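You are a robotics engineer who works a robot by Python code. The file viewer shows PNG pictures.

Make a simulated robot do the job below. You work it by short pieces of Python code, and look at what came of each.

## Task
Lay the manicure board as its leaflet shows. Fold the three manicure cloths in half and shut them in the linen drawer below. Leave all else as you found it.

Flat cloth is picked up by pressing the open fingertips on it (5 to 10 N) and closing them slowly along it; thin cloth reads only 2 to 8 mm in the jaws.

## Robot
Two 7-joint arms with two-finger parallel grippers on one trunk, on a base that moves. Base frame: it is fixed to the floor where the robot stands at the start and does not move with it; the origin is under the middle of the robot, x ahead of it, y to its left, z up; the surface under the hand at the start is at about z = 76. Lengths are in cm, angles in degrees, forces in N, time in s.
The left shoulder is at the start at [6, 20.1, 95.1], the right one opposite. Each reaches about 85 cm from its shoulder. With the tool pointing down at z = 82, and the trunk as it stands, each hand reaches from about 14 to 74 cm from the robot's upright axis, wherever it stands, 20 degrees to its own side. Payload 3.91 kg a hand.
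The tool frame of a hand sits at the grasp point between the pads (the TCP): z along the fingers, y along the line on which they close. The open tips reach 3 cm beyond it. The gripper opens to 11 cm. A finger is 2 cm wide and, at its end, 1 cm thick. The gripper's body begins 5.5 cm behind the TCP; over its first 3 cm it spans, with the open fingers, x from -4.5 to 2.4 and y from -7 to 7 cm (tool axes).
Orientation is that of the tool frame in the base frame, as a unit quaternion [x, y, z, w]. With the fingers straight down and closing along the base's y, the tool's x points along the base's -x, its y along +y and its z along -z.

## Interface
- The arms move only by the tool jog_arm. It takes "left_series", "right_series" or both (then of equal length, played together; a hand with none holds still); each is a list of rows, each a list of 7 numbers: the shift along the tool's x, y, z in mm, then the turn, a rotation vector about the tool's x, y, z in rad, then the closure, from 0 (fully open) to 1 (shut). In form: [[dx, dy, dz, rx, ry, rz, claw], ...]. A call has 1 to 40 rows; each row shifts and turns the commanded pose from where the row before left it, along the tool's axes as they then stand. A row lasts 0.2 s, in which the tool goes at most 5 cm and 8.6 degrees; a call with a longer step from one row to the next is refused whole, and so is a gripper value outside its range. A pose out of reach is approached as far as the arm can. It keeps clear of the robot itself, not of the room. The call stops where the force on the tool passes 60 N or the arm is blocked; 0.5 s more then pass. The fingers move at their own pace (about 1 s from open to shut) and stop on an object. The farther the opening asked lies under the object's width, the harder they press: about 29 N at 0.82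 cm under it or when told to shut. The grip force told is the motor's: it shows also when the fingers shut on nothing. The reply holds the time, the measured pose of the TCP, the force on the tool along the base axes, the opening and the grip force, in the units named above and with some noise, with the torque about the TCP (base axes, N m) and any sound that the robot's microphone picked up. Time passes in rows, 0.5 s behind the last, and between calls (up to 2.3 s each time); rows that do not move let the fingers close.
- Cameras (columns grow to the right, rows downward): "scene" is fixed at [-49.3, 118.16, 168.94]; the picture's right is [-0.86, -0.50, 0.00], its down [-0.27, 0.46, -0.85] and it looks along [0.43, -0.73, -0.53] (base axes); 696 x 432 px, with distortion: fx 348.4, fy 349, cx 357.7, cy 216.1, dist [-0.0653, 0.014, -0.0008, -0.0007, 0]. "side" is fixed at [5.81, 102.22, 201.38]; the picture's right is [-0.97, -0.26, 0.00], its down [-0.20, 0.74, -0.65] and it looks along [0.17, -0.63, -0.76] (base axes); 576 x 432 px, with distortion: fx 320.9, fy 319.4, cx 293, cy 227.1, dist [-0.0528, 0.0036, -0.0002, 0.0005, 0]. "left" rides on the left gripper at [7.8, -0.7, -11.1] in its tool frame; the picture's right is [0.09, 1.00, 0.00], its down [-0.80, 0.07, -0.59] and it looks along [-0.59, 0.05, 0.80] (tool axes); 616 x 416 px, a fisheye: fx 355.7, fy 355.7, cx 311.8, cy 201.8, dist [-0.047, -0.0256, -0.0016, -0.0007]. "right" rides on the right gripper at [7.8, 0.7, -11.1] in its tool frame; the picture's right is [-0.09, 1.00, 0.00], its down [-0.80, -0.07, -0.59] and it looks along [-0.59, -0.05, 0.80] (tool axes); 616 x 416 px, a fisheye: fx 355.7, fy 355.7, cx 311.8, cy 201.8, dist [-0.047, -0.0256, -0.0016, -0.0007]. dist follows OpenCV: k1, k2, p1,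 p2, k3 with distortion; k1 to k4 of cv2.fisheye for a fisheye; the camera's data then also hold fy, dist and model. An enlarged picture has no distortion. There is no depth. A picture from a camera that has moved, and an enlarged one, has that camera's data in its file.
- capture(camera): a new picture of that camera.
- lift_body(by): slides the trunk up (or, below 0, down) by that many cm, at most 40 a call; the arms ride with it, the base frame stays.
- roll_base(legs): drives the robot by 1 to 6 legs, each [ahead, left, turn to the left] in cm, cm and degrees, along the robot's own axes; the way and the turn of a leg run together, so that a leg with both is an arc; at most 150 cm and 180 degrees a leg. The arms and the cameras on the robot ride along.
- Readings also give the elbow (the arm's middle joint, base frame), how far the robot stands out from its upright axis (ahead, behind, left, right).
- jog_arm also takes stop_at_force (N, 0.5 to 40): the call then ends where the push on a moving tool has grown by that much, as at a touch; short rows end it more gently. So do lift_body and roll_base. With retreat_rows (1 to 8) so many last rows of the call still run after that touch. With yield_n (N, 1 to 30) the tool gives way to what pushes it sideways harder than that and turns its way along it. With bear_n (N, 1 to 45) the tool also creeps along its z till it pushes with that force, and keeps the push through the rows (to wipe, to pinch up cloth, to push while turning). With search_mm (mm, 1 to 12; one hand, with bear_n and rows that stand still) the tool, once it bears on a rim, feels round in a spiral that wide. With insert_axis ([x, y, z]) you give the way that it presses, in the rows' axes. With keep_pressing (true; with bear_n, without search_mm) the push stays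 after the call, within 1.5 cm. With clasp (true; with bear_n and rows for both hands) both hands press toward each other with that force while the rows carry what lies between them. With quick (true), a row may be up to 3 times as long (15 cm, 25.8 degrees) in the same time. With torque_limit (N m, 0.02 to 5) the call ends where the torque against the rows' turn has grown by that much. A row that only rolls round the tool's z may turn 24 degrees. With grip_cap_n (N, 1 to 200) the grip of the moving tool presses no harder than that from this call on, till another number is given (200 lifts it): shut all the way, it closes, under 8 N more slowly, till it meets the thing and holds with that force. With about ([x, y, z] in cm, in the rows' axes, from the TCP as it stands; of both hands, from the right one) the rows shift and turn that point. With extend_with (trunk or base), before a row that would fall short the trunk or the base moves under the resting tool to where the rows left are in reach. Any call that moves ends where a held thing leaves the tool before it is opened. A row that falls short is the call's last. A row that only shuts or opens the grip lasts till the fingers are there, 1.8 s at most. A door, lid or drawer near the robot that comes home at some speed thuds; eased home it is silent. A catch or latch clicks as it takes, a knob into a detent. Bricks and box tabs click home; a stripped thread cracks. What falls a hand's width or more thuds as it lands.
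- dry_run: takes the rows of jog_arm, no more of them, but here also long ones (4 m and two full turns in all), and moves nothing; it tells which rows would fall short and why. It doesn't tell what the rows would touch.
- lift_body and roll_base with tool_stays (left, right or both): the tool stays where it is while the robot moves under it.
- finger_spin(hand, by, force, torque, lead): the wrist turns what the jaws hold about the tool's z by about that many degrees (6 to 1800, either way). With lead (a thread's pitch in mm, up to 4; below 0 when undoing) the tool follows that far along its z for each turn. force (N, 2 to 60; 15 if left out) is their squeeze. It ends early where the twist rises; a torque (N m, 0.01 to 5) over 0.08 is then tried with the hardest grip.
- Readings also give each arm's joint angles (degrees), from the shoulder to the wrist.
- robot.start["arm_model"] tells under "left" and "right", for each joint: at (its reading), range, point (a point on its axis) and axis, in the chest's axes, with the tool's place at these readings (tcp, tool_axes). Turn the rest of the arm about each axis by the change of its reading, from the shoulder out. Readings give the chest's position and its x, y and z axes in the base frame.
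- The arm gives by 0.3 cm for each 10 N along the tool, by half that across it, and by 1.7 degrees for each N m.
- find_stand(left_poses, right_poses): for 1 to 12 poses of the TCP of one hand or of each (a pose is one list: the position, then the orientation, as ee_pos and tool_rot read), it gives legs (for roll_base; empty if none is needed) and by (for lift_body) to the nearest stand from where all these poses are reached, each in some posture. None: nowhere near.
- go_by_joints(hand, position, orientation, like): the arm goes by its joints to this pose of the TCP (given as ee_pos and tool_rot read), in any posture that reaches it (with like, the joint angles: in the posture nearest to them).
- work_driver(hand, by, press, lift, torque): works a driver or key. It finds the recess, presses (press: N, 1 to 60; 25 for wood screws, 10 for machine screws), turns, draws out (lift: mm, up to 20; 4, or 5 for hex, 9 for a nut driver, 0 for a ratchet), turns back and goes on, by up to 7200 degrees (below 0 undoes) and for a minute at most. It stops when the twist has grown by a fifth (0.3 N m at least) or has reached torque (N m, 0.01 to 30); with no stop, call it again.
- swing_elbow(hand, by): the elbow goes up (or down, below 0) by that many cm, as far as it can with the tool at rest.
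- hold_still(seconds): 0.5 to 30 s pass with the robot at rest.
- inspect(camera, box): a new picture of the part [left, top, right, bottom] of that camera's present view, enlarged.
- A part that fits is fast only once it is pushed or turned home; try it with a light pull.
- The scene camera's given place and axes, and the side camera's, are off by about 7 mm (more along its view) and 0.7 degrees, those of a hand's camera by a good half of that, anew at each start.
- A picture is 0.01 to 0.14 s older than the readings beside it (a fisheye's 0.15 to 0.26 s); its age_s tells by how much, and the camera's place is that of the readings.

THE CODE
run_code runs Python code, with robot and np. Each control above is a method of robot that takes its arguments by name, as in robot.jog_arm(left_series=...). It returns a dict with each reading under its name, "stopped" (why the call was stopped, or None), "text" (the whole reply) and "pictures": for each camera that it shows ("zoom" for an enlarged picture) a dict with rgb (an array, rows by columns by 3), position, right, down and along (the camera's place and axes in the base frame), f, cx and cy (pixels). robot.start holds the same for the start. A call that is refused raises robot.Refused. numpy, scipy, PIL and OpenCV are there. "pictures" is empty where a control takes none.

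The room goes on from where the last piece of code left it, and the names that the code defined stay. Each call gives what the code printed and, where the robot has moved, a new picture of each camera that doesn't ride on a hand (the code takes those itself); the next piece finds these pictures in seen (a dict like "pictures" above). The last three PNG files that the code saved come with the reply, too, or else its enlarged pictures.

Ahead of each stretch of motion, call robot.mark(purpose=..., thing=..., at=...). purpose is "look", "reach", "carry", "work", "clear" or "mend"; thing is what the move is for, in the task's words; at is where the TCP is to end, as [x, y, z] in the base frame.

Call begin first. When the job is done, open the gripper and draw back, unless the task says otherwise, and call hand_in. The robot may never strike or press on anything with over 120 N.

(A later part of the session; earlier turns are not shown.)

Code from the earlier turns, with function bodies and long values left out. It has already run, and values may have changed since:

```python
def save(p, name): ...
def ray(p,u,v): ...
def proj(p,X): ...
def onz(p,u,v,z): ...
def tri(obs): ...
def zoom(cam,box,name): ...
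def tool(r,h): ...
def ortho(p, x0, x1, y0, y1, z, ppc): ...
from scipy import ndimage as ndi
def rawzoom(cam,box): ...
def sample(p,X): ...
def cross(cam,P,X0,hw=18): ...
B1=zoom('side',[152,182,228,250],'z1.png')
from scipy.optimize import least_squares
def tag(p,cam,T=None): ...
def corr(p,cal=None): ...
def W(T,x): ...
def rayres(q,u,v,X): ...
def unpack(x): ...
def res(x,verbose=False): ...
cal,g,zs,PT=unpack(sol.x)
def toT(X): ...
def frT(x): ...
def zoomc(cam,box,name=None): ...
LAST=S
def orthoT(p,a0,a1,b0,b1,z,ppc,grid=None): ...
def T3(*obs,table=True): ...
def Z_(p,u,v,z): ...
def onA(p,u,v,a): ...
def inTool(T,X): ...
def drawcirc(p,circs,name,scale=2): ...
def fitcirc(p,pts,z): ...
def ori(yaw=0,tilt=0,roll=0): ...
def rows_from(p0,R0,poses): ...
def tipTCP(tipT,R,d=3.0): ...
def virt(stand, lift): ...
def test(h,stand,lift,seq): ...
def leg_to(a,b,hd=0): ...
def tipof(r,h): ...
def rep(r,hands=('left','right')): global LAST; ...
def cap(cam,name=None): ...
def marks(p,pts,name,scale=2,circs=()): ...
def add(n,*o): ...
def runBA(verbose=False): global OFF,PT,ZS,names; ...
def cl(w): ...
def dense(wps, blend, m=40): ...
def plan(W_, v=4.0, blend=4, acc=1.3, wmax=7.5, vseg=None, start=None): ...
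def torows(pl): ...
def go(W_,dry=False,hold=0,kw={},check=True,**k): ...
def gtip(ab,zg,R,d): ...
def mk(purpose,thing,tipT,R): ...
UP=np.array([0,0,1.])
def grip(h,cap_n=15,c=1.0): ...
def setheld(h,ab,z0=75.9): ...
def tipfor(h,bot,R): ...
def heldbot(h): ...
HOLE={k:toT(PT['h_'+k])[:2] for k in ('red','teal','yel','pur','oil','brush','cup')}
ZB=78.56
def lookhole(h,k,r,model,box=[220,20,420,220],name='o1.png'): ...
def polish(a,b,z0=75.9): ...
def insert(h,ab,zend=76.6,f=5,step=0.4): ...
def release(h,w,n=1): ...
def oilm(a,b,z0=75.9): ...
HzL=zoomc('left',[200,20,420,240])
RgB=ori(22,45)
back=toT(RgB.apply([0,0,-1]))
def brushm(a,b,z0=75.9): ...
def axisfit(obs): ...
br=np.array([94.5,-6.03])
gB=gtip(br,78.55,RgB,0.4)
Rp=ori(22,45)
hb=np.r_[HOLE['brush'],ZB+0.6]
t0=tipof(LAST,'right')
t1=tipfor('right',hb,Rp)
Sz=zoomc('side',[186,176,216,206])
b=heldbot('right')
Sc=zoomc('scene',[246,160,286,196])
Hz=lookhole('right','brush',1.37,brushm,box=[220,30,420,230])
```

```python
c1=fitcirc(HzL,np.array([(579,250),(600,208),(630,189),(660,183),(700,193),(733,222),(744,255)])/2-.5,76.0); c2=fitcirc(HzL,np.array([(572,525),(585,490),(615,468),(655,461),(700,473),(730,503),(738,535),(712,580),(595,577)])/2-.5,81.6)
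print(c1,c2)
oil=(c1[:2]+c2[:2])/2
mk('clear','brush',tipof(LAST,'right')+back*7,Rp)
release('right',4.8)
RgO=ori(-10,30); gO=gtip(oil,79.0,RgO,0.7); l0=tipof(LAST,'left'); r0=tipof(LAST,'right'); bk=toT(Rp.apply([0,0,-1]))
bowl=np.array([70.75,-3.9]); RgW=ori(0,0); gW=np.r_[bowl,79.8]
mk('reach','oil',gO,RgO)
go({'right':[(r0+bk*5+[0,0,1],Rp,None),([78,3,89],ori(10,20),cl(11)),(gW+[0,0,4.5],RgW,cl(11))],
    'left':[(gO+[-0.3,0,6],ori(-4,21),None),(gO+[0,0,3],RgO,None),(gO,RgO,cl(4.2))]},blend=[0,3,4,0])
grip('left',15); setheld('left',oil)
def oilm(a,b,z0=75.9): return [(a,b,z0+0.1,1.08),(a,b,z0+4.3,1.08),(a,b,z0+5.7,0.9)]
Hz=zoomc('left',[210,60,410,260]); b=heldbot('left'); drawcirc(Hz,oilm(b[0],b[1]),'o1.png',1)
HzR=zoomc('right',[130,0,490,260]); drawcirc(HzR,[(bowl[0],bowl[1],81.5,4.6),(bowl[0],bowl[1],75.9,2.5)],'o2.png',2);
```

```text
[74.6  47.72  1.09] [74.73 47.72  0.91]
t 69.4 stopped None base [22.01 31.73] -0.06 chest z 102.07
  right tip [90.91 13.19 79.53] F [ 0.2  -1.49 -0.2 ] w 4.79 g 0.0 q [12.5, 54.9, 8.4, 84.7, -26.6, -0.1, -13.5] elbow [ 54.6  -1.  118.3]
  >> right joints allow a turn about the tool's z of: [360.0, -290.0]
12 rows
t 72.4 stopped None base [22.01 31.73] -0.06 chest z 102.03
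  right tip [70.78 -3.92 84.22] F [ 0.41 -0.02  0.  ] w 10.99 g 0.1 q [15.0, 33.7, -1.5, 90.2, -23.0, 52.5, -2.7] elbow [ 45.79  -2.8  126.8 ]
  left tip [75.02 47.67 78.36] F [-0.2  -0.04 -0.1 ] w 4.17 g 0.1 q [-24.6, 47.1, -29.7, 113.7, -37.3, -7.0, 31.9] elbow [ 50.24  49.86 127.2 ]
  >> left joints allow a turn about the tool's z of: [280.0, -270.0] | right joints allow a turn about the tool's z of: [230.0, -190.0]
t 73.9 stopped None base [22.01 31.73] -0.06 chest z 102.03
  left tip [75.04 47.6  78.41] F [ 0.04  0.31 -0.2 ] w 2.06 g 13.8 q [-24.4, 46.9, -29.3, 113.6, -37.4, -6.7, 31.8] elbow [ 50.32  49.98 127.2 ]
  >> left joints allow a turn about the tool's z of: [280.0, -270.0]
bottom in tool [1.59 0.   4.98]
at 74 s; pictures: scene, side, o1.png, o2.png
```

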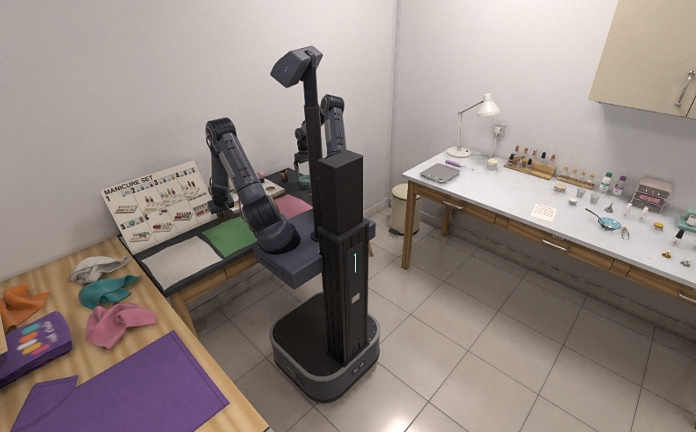

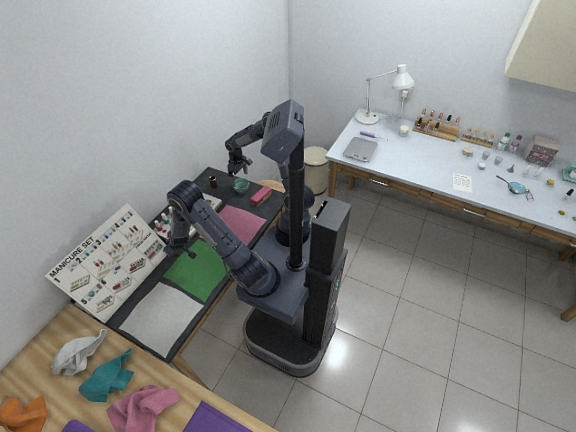

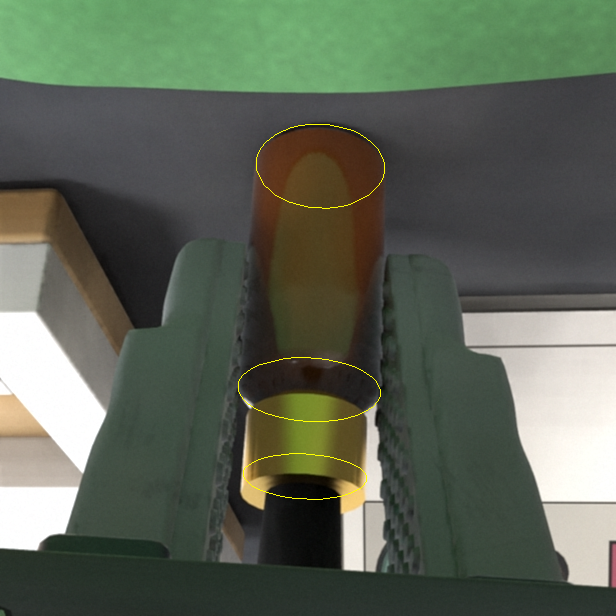

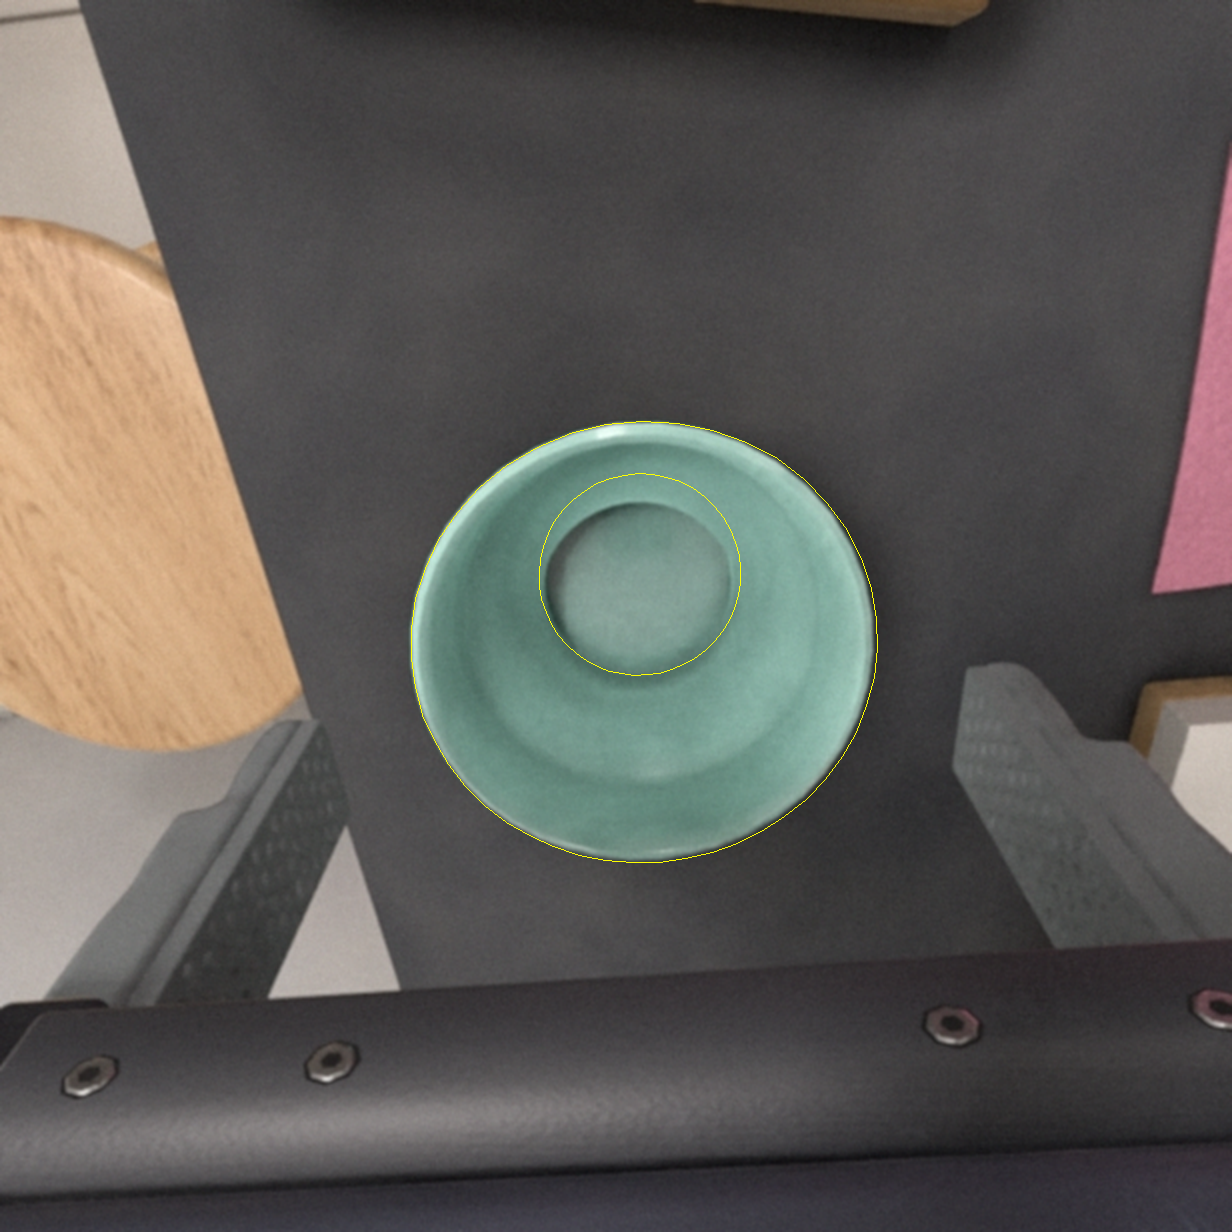

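```python
RpL=ori(-22,30); hb=np.r_[HOLE['oil'],ZB+0.6]; t0=tipof(LAST,'left'); t1=tipfor('left',hb,RpL)
mk('carry','oil',t1-1.9*UP,RpL)
go({'left':[(t0+[-0.5,0,7],RgO,None),([81,27,86],ori(-18,30),None),(t1+[0,0,4.5],RpL,None),(t1,RpL,None)]},blend=[0,3,6,3,0],hold=1)
Hz=lookhole('left','oil',1.22,oilm,box=[210,30,410,230]); cap('left','o2.png');
```

```text
16 rows
t 78.0 stopped None base [22.01 31.73] -0.06 chest z 102.03
  left tip [91.02 18.68 81.66] F [-0.43  0.12 -0.5 ] w 2.06 g 13.3 q [-27.5, 76.2, -1.0, 48.3, -30.2, 37.2, 22.3] elbow [ 56.91  40.2  114.8 ]
  >> left joints allow a turn about the tool's z of: [200.0, -180.0]
held bottom [90.67 18.82 79.15] hole [90.67 18.76]
at 78 s; pictures: scene, side, o1.png, o2.png
```

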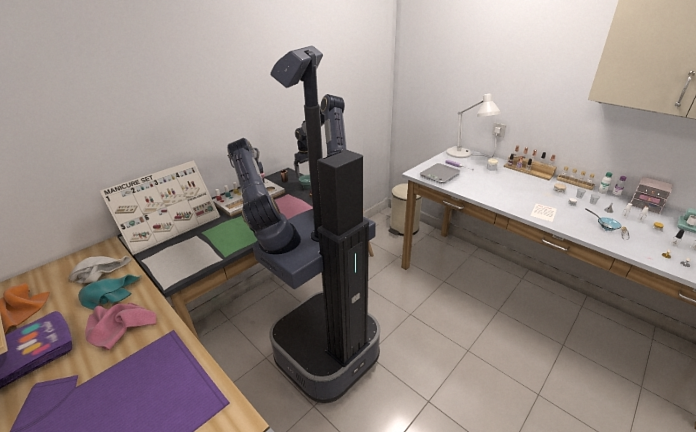

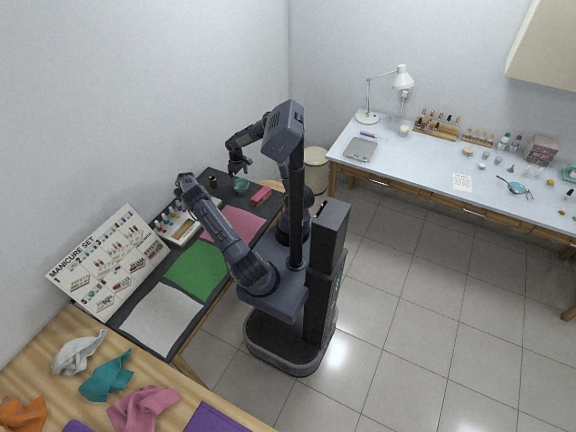

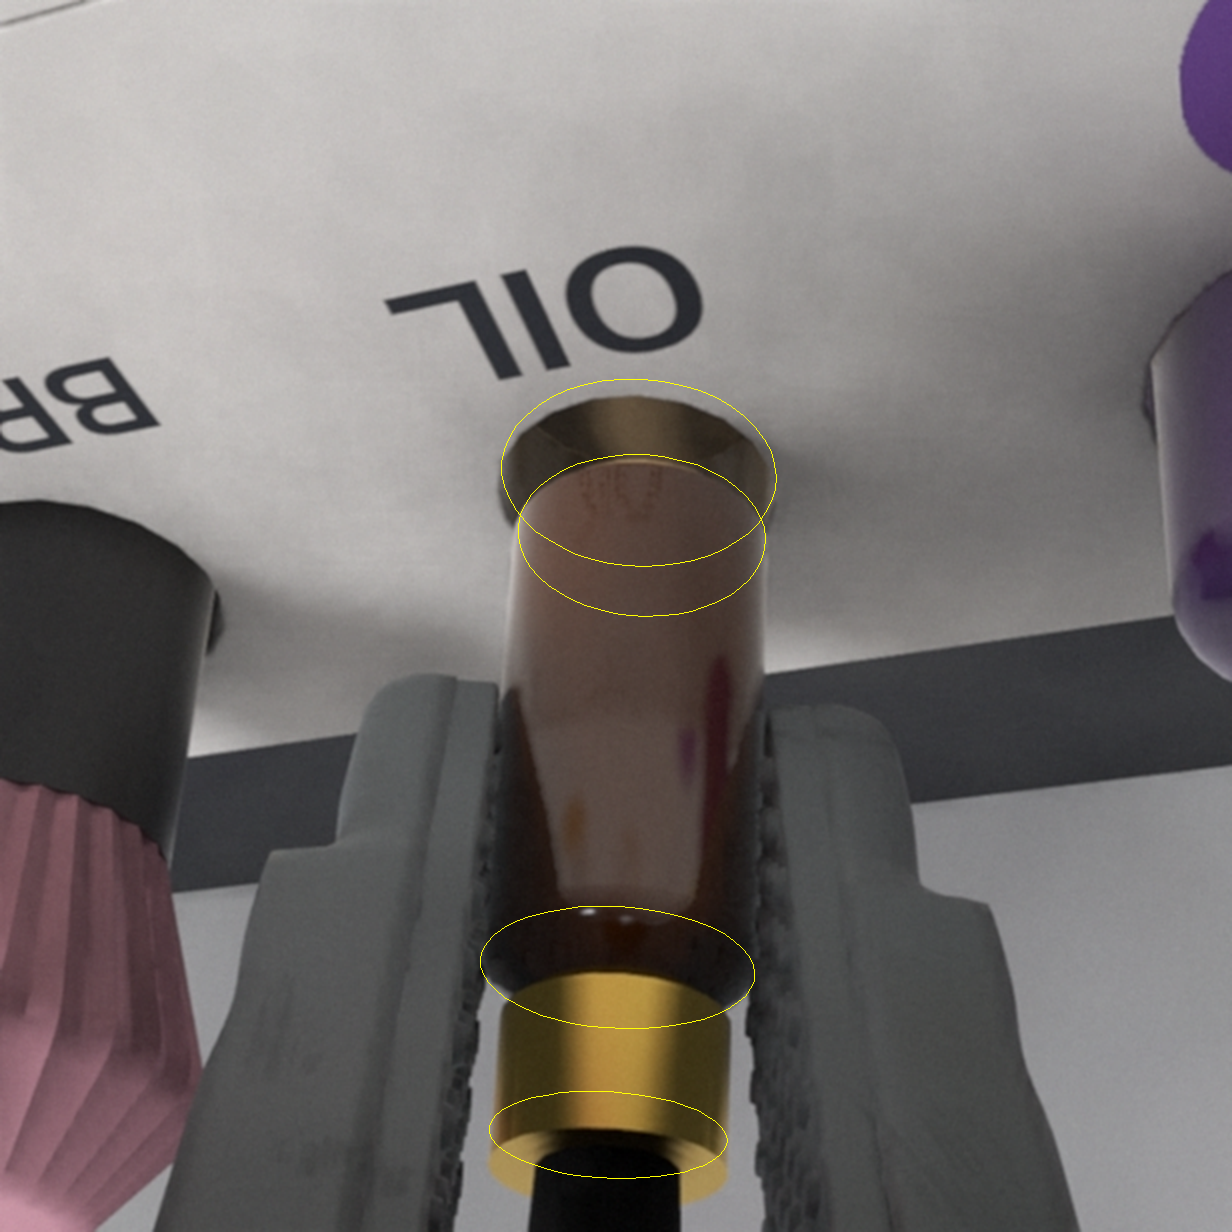

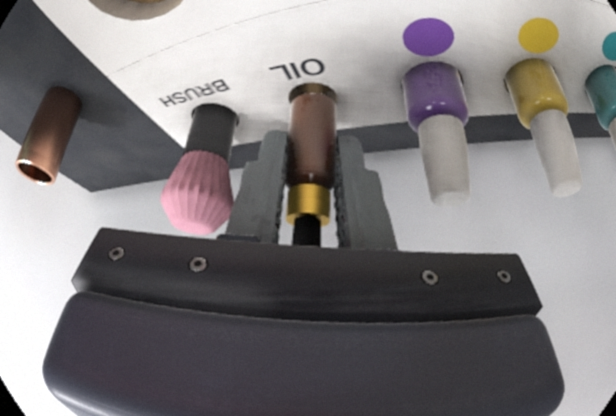

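```python
def rimfit(p,ab,r,angs,z=ZB,dark_inside=True):
    q=corr(p); g=np.asarray(p['rgb']).astype(np.float32).mean(-1); pts=[]
    for t in np.radians(angs):
        s=np.arange(r-0.45,r+0.45,0.01); X=frT(np.stack([ab[0]+s*np.cos(t),ab[1]+s*np.sin(t),z+0*s],1)); uv=proj(q,X)
        pr=ndi.gaussian_filter1d(ndi.map_coordinates(g,[uv[:,1],uv[:,0]],order=1),2,order=1); i=np.argmax(pr if dark_inside else -pr); pts.append(toT(X[i])[:2])
    pts=np.array(pts); s=least_squares(lambda c:np.linalg.norm(pts-c,axis=1)-r,ab,loss='soft_l1',f_scale=0.03); return s.x,np.abs(s.fun).max()
for i in range(3):
    z=zoomc('left',[210,30,410,230]); print(z['position'],z['along']*100,rimfit(z,HOLE['oil'],1.21,np.arange(90,230,7)))
print(rimfit(Hz,HOLE['oil'],1.21,np.arange(90,230,7)),Hz['position'],Hz['along']*100)
Sc=zoomc('scene',[240,164,280,200]); b=heldbot('left'); drawcirc(Sc,[(HOLE['oil'][0],HOLE['oil'][1],ZB,1.22)]+oilm(*b),'o3.png',2);
```

```text
[80.92  7.17 89.98] [ 79.4  -45.87 -39.9 ] (array([90.84, 18.68]), np.float64(0.010650708666312347))
[80.92  7.17 89.98] [ 79.4  -45.87 -39.9 ] (array([90.85, 18.69]), np.float64(0.011994498699396505))
[80.92  7.17 89.98] [ 79.4  -45.87 -39.9 ] (array([90.84, 18.68]), np.float64(0.010020115928527584))
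(array([90.85, 18.68]), np.float64(0.011059745334178972)) [80.92  7.17 89.98] [ 79.4  -45.87 -39.9 ]
at 78 s; pictures: o3.png
```

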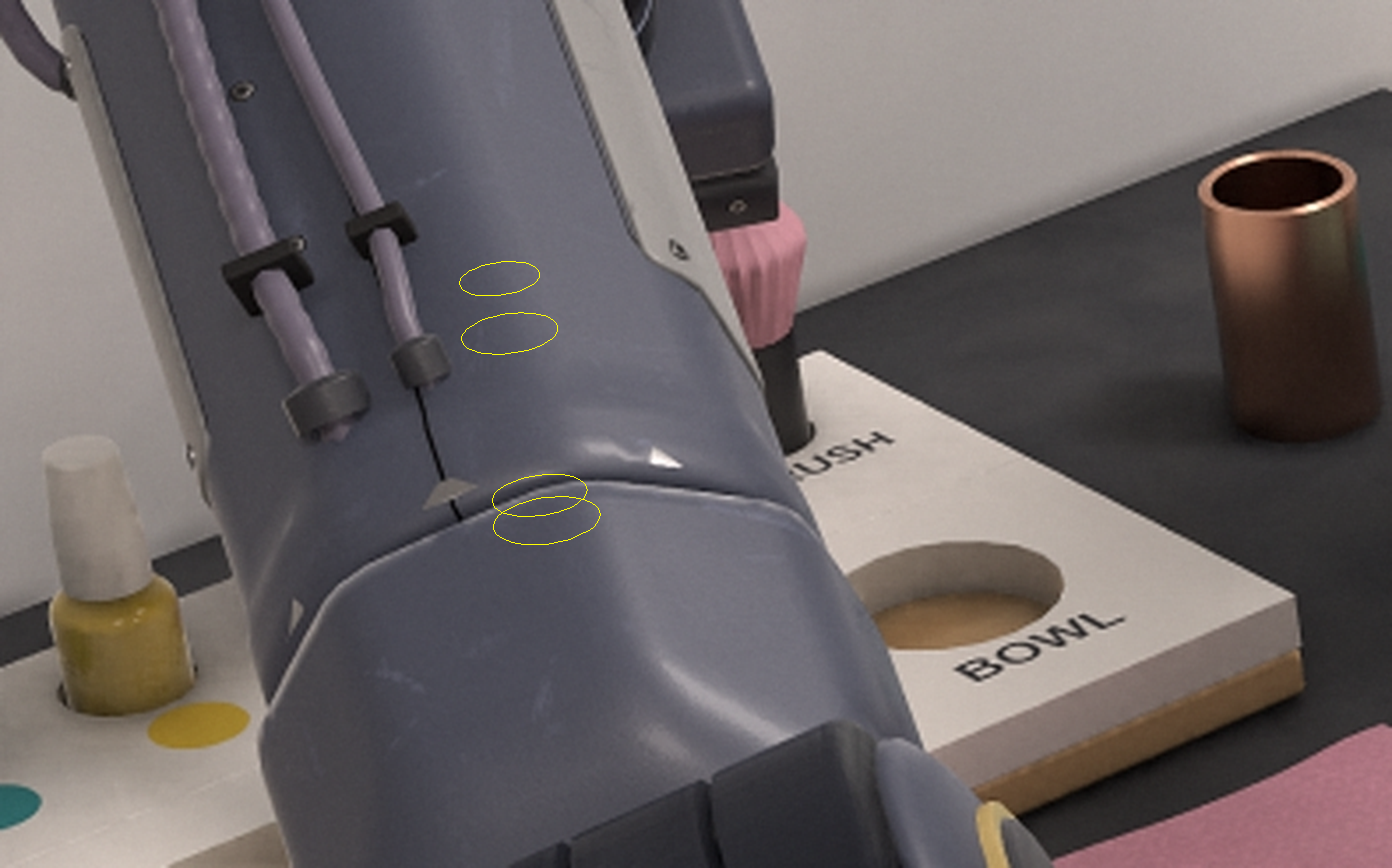

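```python
b=heldbot('left'); insert('left',b[:2]+[0.09,-0.08],zend=77.05,f=4)
Hz=lookhole('left','oil',1.22,oilm,box=[210,30,410,230])
```

```text
t 80.2 stopped stopped in row 6 (left hand): the force on the tool changed by as much as was asked; the commanded pose now lies on the row's line, as far along as the tool got base [22.01 31.73] -0.06 chest z 102.02
  left tip [91.13 18.61 79.79] F [-0.47  0.31  0.2 ] w 2.06 g 13.0 q [-27.1, 78.2, -1.5, 47.6, -30.4, 35.7, 22.6] elbow [ 57.18  39.85 113.7 ]
  >> left joints allow a turn about the tool's z of: [210.0, -180.0] | stopped in row 6 (left hand): the force on the tool changed by as much as was asked; the commanded pose now lies on the row's line, as far along as the tool got
bottom [90.77 18.75 77.28]
held bottom [90.77 18.75 77.28] hole [90.67 18.76]
at 80 s; pictures: scene, side, o1.png
```

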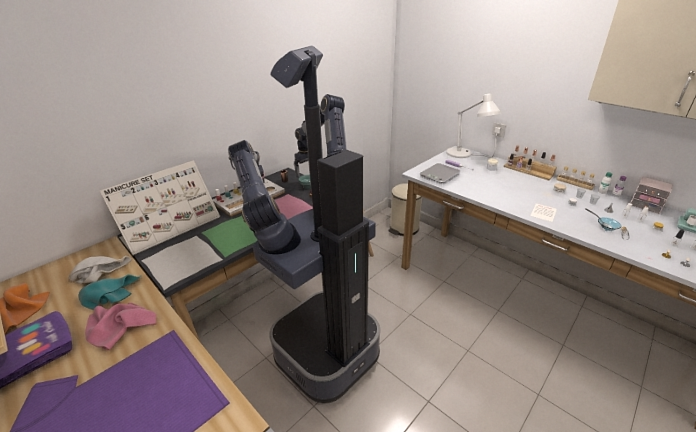

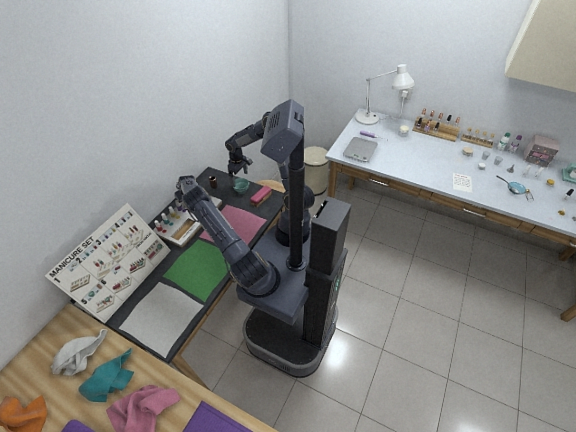

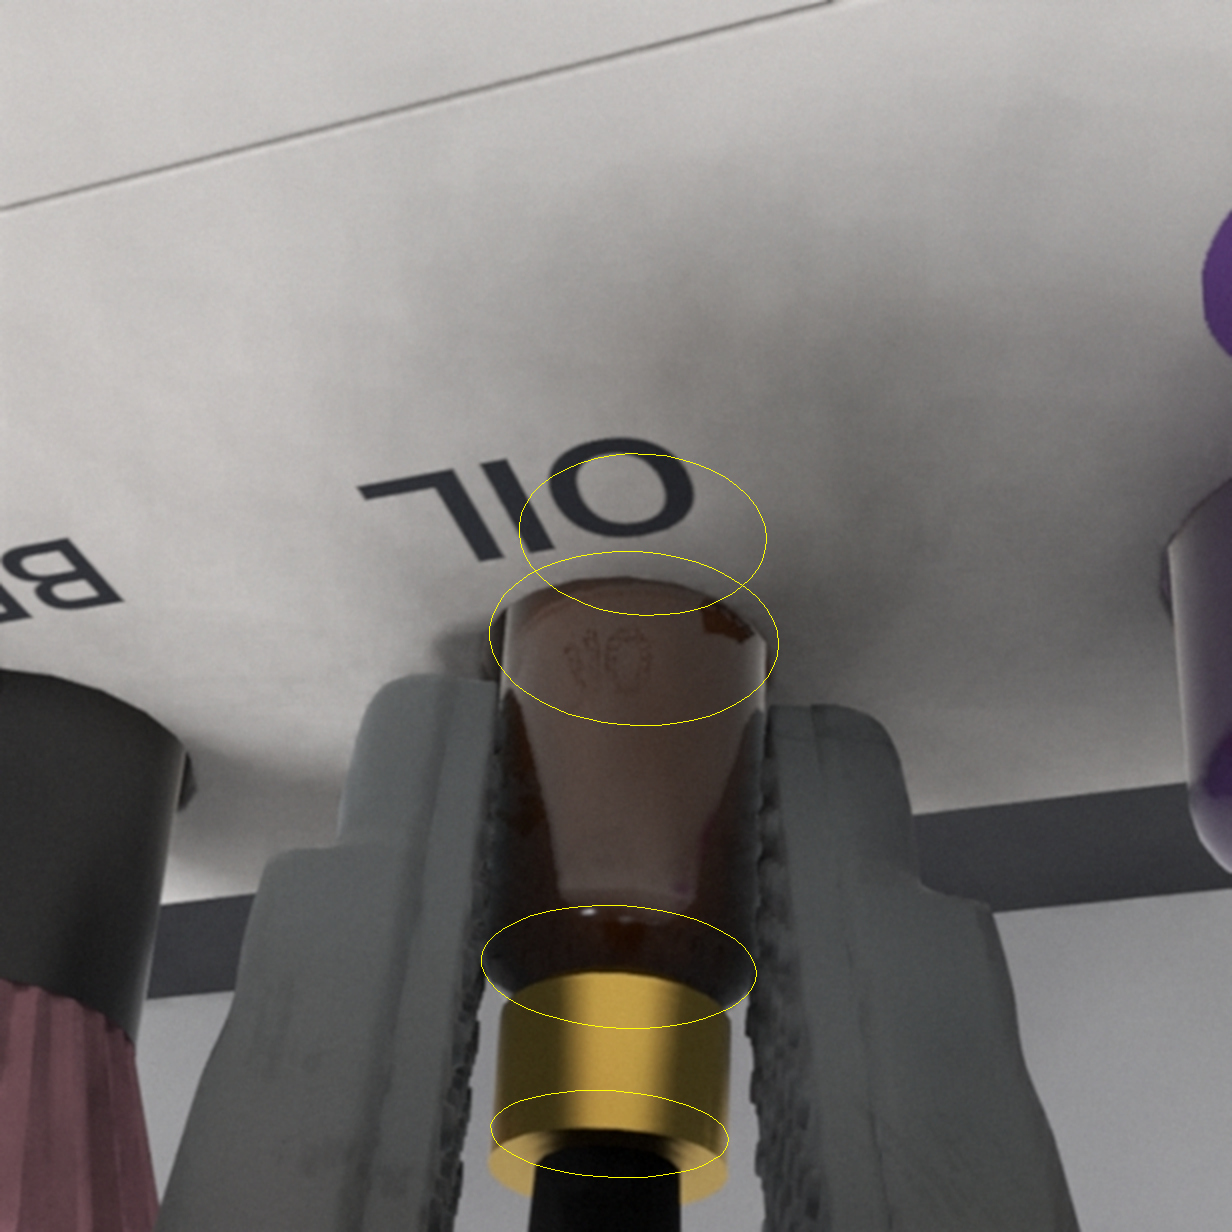

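```python
mk('clear','oil',[64,62,90],ori(-45,0))
release('left',3.3)
l0=tipof(LAST,'left'); bk=toT(RpL.apply([0,0,-1]))
gW=np.r_[bowl,79.8]; mk('reach','bowl',gW,RgW)
go({'left':[(l0+bk*7+[0,0,1],RpL,None),([76,38,90],ori(-30,15),cl(4)),([64,62,90],ori(-45,0),cl(5))],
    'right':[(gW+[0,0,3.5],RgW,None),(gW+[0,0,1.7],RgW,None),(gW,RgW,None)]},blend=[0,3,8,0])
grip('right',15); setheld('right',bowl)
def bowlm(a,b,z0=75.9): return [(a,b,z0+0.05,2.55),(a,b,z0+5.6,4.6)]
Hz=zoomc('right',[110,0,510,280]); b=heldbot('right'); drawcirc(Hz,bowlm(*b),'o2.png',1)
bh=fitcirc(B1,[(365,140),(375,122),(400,113),(423,120),(430,133),(420,151),(395,159),(372,153)],ZB); print('bowl hole',bh, rimfit(B1,bh[:2],2.7,np.arange(0,360,10)), rimfit(B1,HOLE['cup'],2.02,np.arange(0,360,10)),rimfit(B1,HOLE['brush'],1.37,np.arange(0,360,10)))
```

```text
t 80.9 stopped None base [22.01 31.73] -0.06 chest z 102.03
  left tip [91.1  18.68 79.78] F [-0.2   0.47 -0.3 ] w 3.25 g 0.0 q [-27.1, 78.1, -1.5, 47.7, -30.4, 35.7, 22.6] elbow [ 57.18  39.85 113.7 ]
  >> left joints allow a turn about the tool's z of: [210.0, -180.0]
18 rows
t 85.7 stopped None base [22.01 31.73] -0.06 chest z 102.03
  left tip [64.2  62.08 90.03] F [ 0.26 -0.25  0.  ] w 5.08 g 0.2 q [11.0, 18.5, 2.3, 105.9, -25.6, 54.7, -39.1] elbow [ 38.36  64.58 131.5 ]
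  right tip [70.73 -3.82 79.84] F [ 0.22 -0.06 -0.2 ] w 10.99 g 0.0 q [16.1, 38.5, -2.6, 91.2, -24.0, 46.4, -2.0] elbow [ 47.81  -3.2  124.9 ]
  >> left joints allow a turn about the tool's z of: [140.0, -290.0] | right joints allow a turn about the tool's z of: [230.0, -190.0]
t 87.3 stopped None base [22.01 31.73] -0.06 chest z 102.03
  right tip [70.74 -3.87 79.87] F [-0.17 -1.16  2.  ] w 8.96 g 12.8 q [15.6, 38.7, -2.9, 91.0, -24.3, 46.7, -1.5] elbow [ 47.98  -3.06 124.9 ]
  >> right joints allow a turn about the tool's z of: [230.0, -190.0]
bottom in tool [-0.02  0.    6.97]
bowl hole [80.45 14.63  2.71] (array([80.62, 14.64]), np.float64(0.09215747627473014)) (array([80.13, 22.6 ]), np.float64(0.0638965027120566)) (array([90.69, 12.95]), np.float64(0.0495884336084258))
at 87 s; pictures: scene, side, o2.png
```

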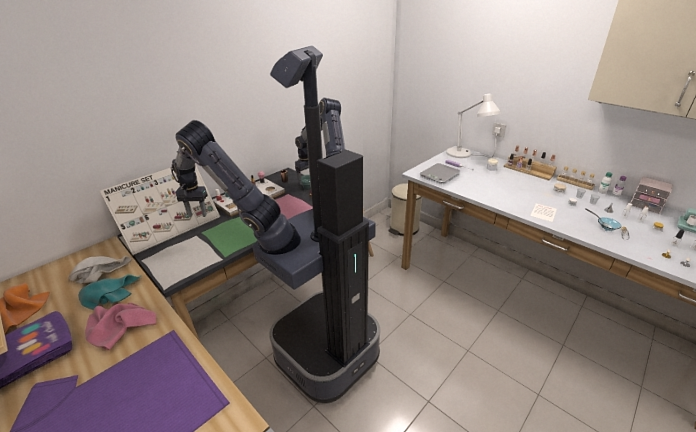

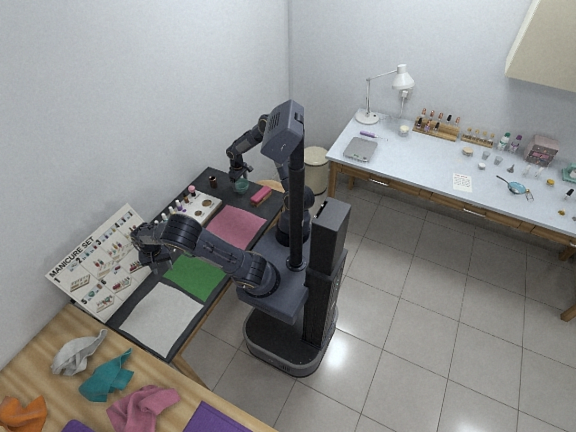

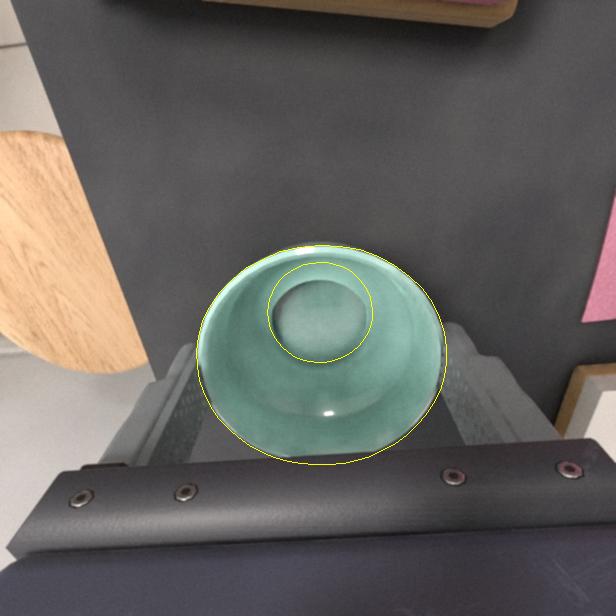

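```python
HOLE['bowl']=np.array([80.58,14.73]); HOLE['cup']=np.array([80.1,22.68])
Rp=ori(0,0); hb=np.r_[HOLE['bowl'],ZB+0.6]; t0=tipof(LAST,'right'); t1=tipfor('right',hb,Rp)
mk('carry','bowl',t1-1.9*UP,Rp)
go({'right':[(t0+[0,0,6.5],RgW,None),(t1+[0,0,3],Rp,None),(t1,Rp,None)]},blend=[0,3,3,0],hold=1,v=3.2)
b=heldbot('right'); print(b)
cs=[(HOLE['bowl'][0],HOLE['bowl'][1],ZB,2.7),(HOLE['cup'][0],HOLE['cup'][1],ZB,2.02)]+bowlm(*b)
Hz=zoomc('right',[150,40,550,300]); drawcirc(Hz,cs,'o1.png',2)
Sz=zoomc('side',[188,186,224,218]); drawcirc(Sz,cs,'o2.png',2)
Sc=zoomc('scene',[248,168,290,202]); drawcirc(Sc,cs,'o3.png',2);
```

```text
13 rows
t 90.8 stopped None base [22.01 31.73] -0.06 chest z 102.03
  right tip [80.44 14.77 83.12] F [ 0.18  0.14 -1.1 ] w 8.96 g 12.7 q [-5.6, 52.4, -0.6, 71.5, -22.5, 59.8, 16.7] elbow [ 54.26   6.69 122.3 ]
  >> right joints allow a turn about the tool's z of: [200.0, -210.0]
[80.48 14.79 79.15]
at 91 s; pictures: scene, side, o1.png, o2.png, o3.png
```

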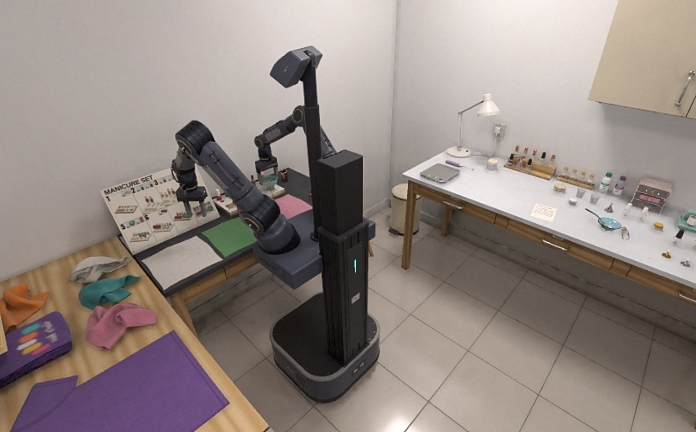

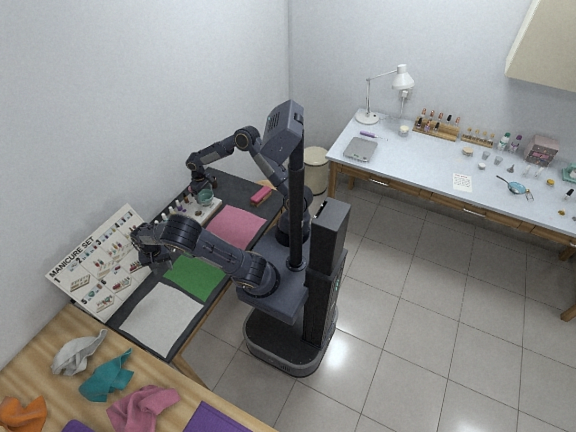

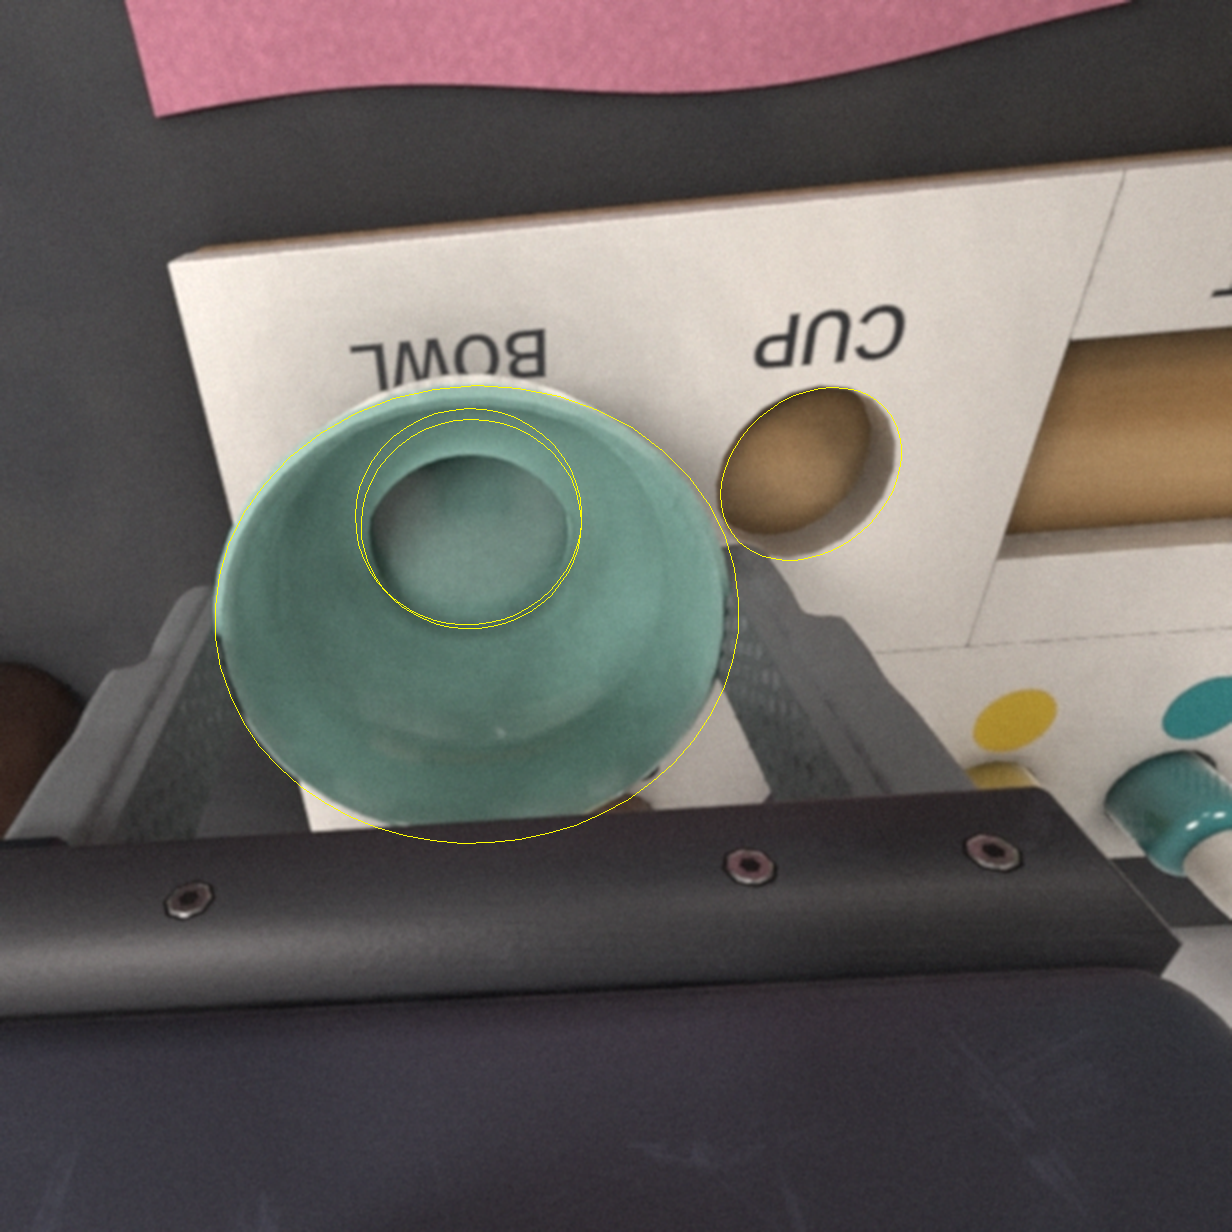

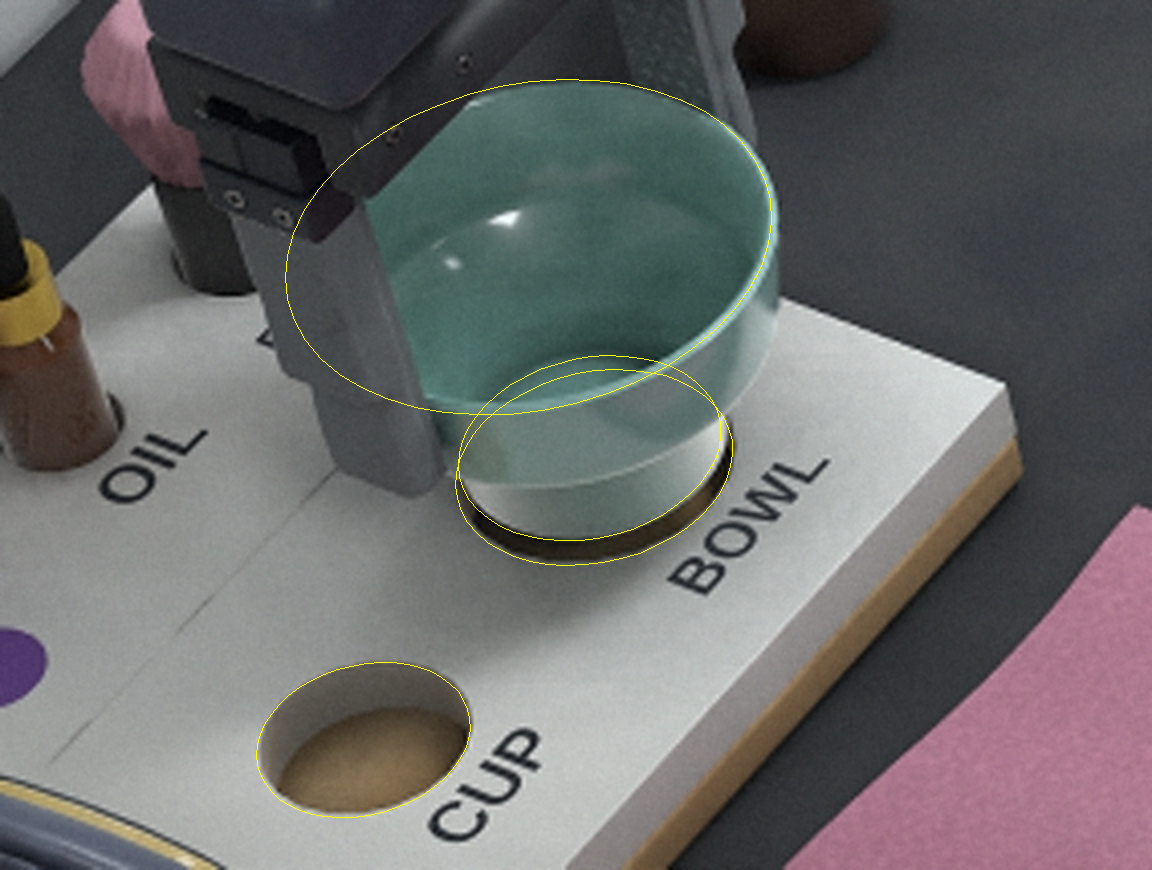

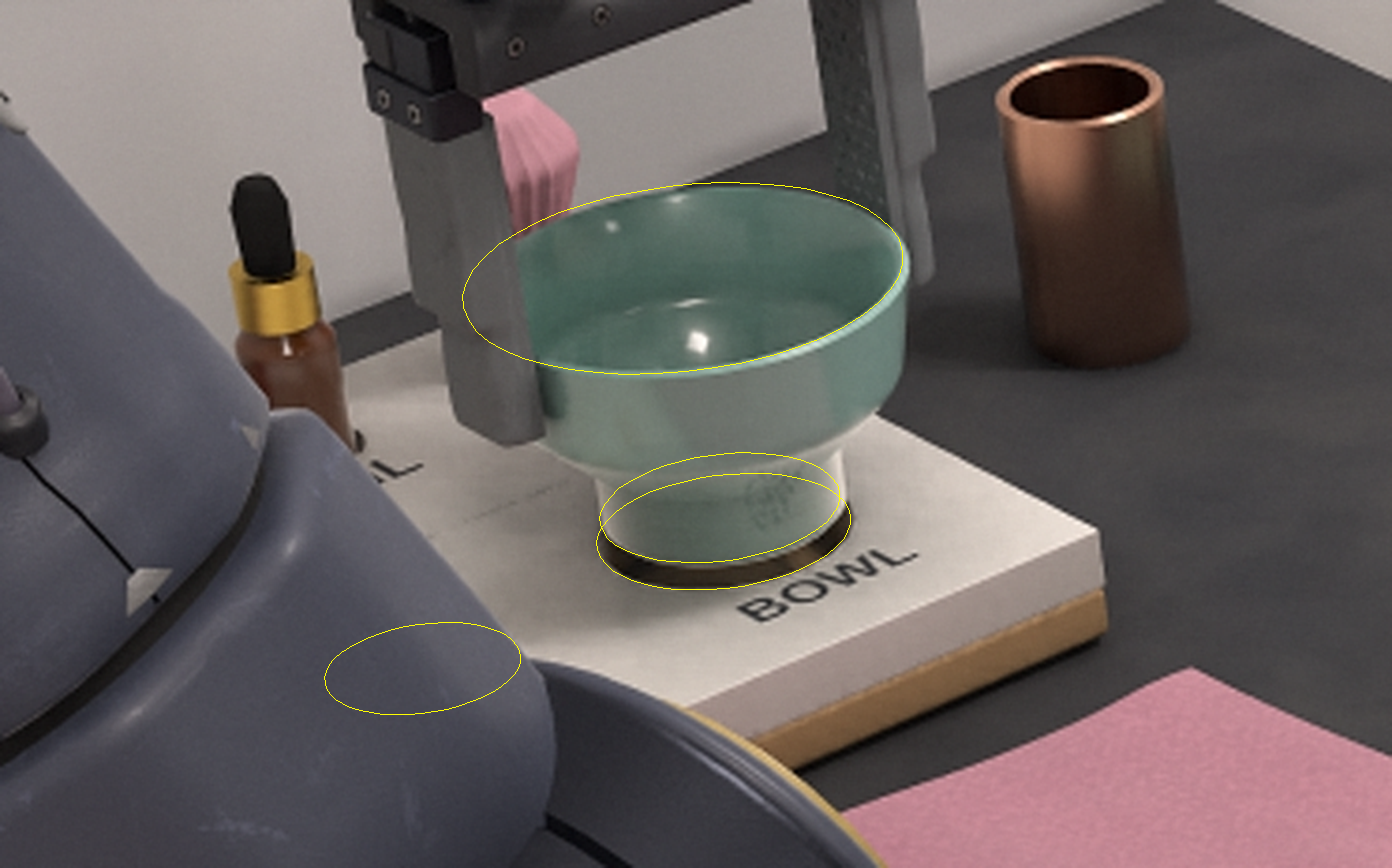

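```python
insert('right',[80.62,14.75],zend=77.05,f=4)
Sc=zoomc('scene',[248,168,290,202],'o3.png')
assert heldbot('right')[2]<77.5
mk('clear','bowl',tipof(LAST,'right')+5*UP,Rp)
release('right',11)
cup=toT(PT['crim'])[:2]+[0.03,0.05]; RgC=ori(80,0); gC=np.r_[cup,79.3]; t0=tipof(LAST,'right')
mk('reach','cup',gC,RgC)
go({'right':[(t0+[0,0,6],ori(0,0),None),(gC+[-1,2,8],ori(65,0),cl(6.5)),(gC+[0,0,4.7],RgC,cl(6))]},blend=[0,2,3,0])
def cupm(a,b,z0=75.9): return [(a,b,z0+0.05,1.87),(a,b,z0+6.25,1.87)]
Hz=zoomc('right',[200,40,420,260]); drawcirc(Hz,cupm(*cup),'o1.png',2);
```

```text
t 92.8 stopped stopped in row 6 (right hand): the force on the tool changed by as much as was asked; the commanded pose now lies on the row's line, as far along as the tool got base [22.01 31.73] -0.06 chest z 102.02
  right tip [80.62 14.68 81.27] F [ 0.45  0.3  -0.4 ] w 8.96 g 13.1 q [-4.9, 54.3, -0.9, 71.3, -22.7, 57.8, 16.7] elbow [ 54.94   6.83 121.4 ]
  >> right joints allow a turn about the tool's z of: [200.0, -210.0] | stopped in row 6 (right hand): the force on the tool changed by as much as was asked; the commanded pose now lies on the row's line, as far along as the tool got
bottom [80.65 14.69 77.3 ]
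t 93.6 stopped None base [22.01 31.73] -0.06 chest z 102.03
  right tip [80.66 14.72 81.3 ] F [0.47 0.2  0.1 ] w 10.99 g 0.0 q [-5.0, 54.4, -0.9, 71.1, -22.7, 58.0, 16.7] elbow [ 55.04   6.85 121.4 ]
  >> right joints allow a turn about the tool's z of: [200.0, -210.0]
16 rows
t 97.1 stopped None base [22.01 31.73] -0.06 chest z 102.03
  right tip [86.57  0.15 83.99] F [ 0.59  0.12 -0.2 ] w 6.09 g 0.0 q [13.2, 60.0, 13.3, 45.4, -32.6, 75.0, -78.2] elbow [ 56.17  -0.68 115.6 ]
  >> right joints allow a turn about the tool's z of: [270.0, -100.0]
at 97 s; pictures: scene, side, o3.png, o1.png
```

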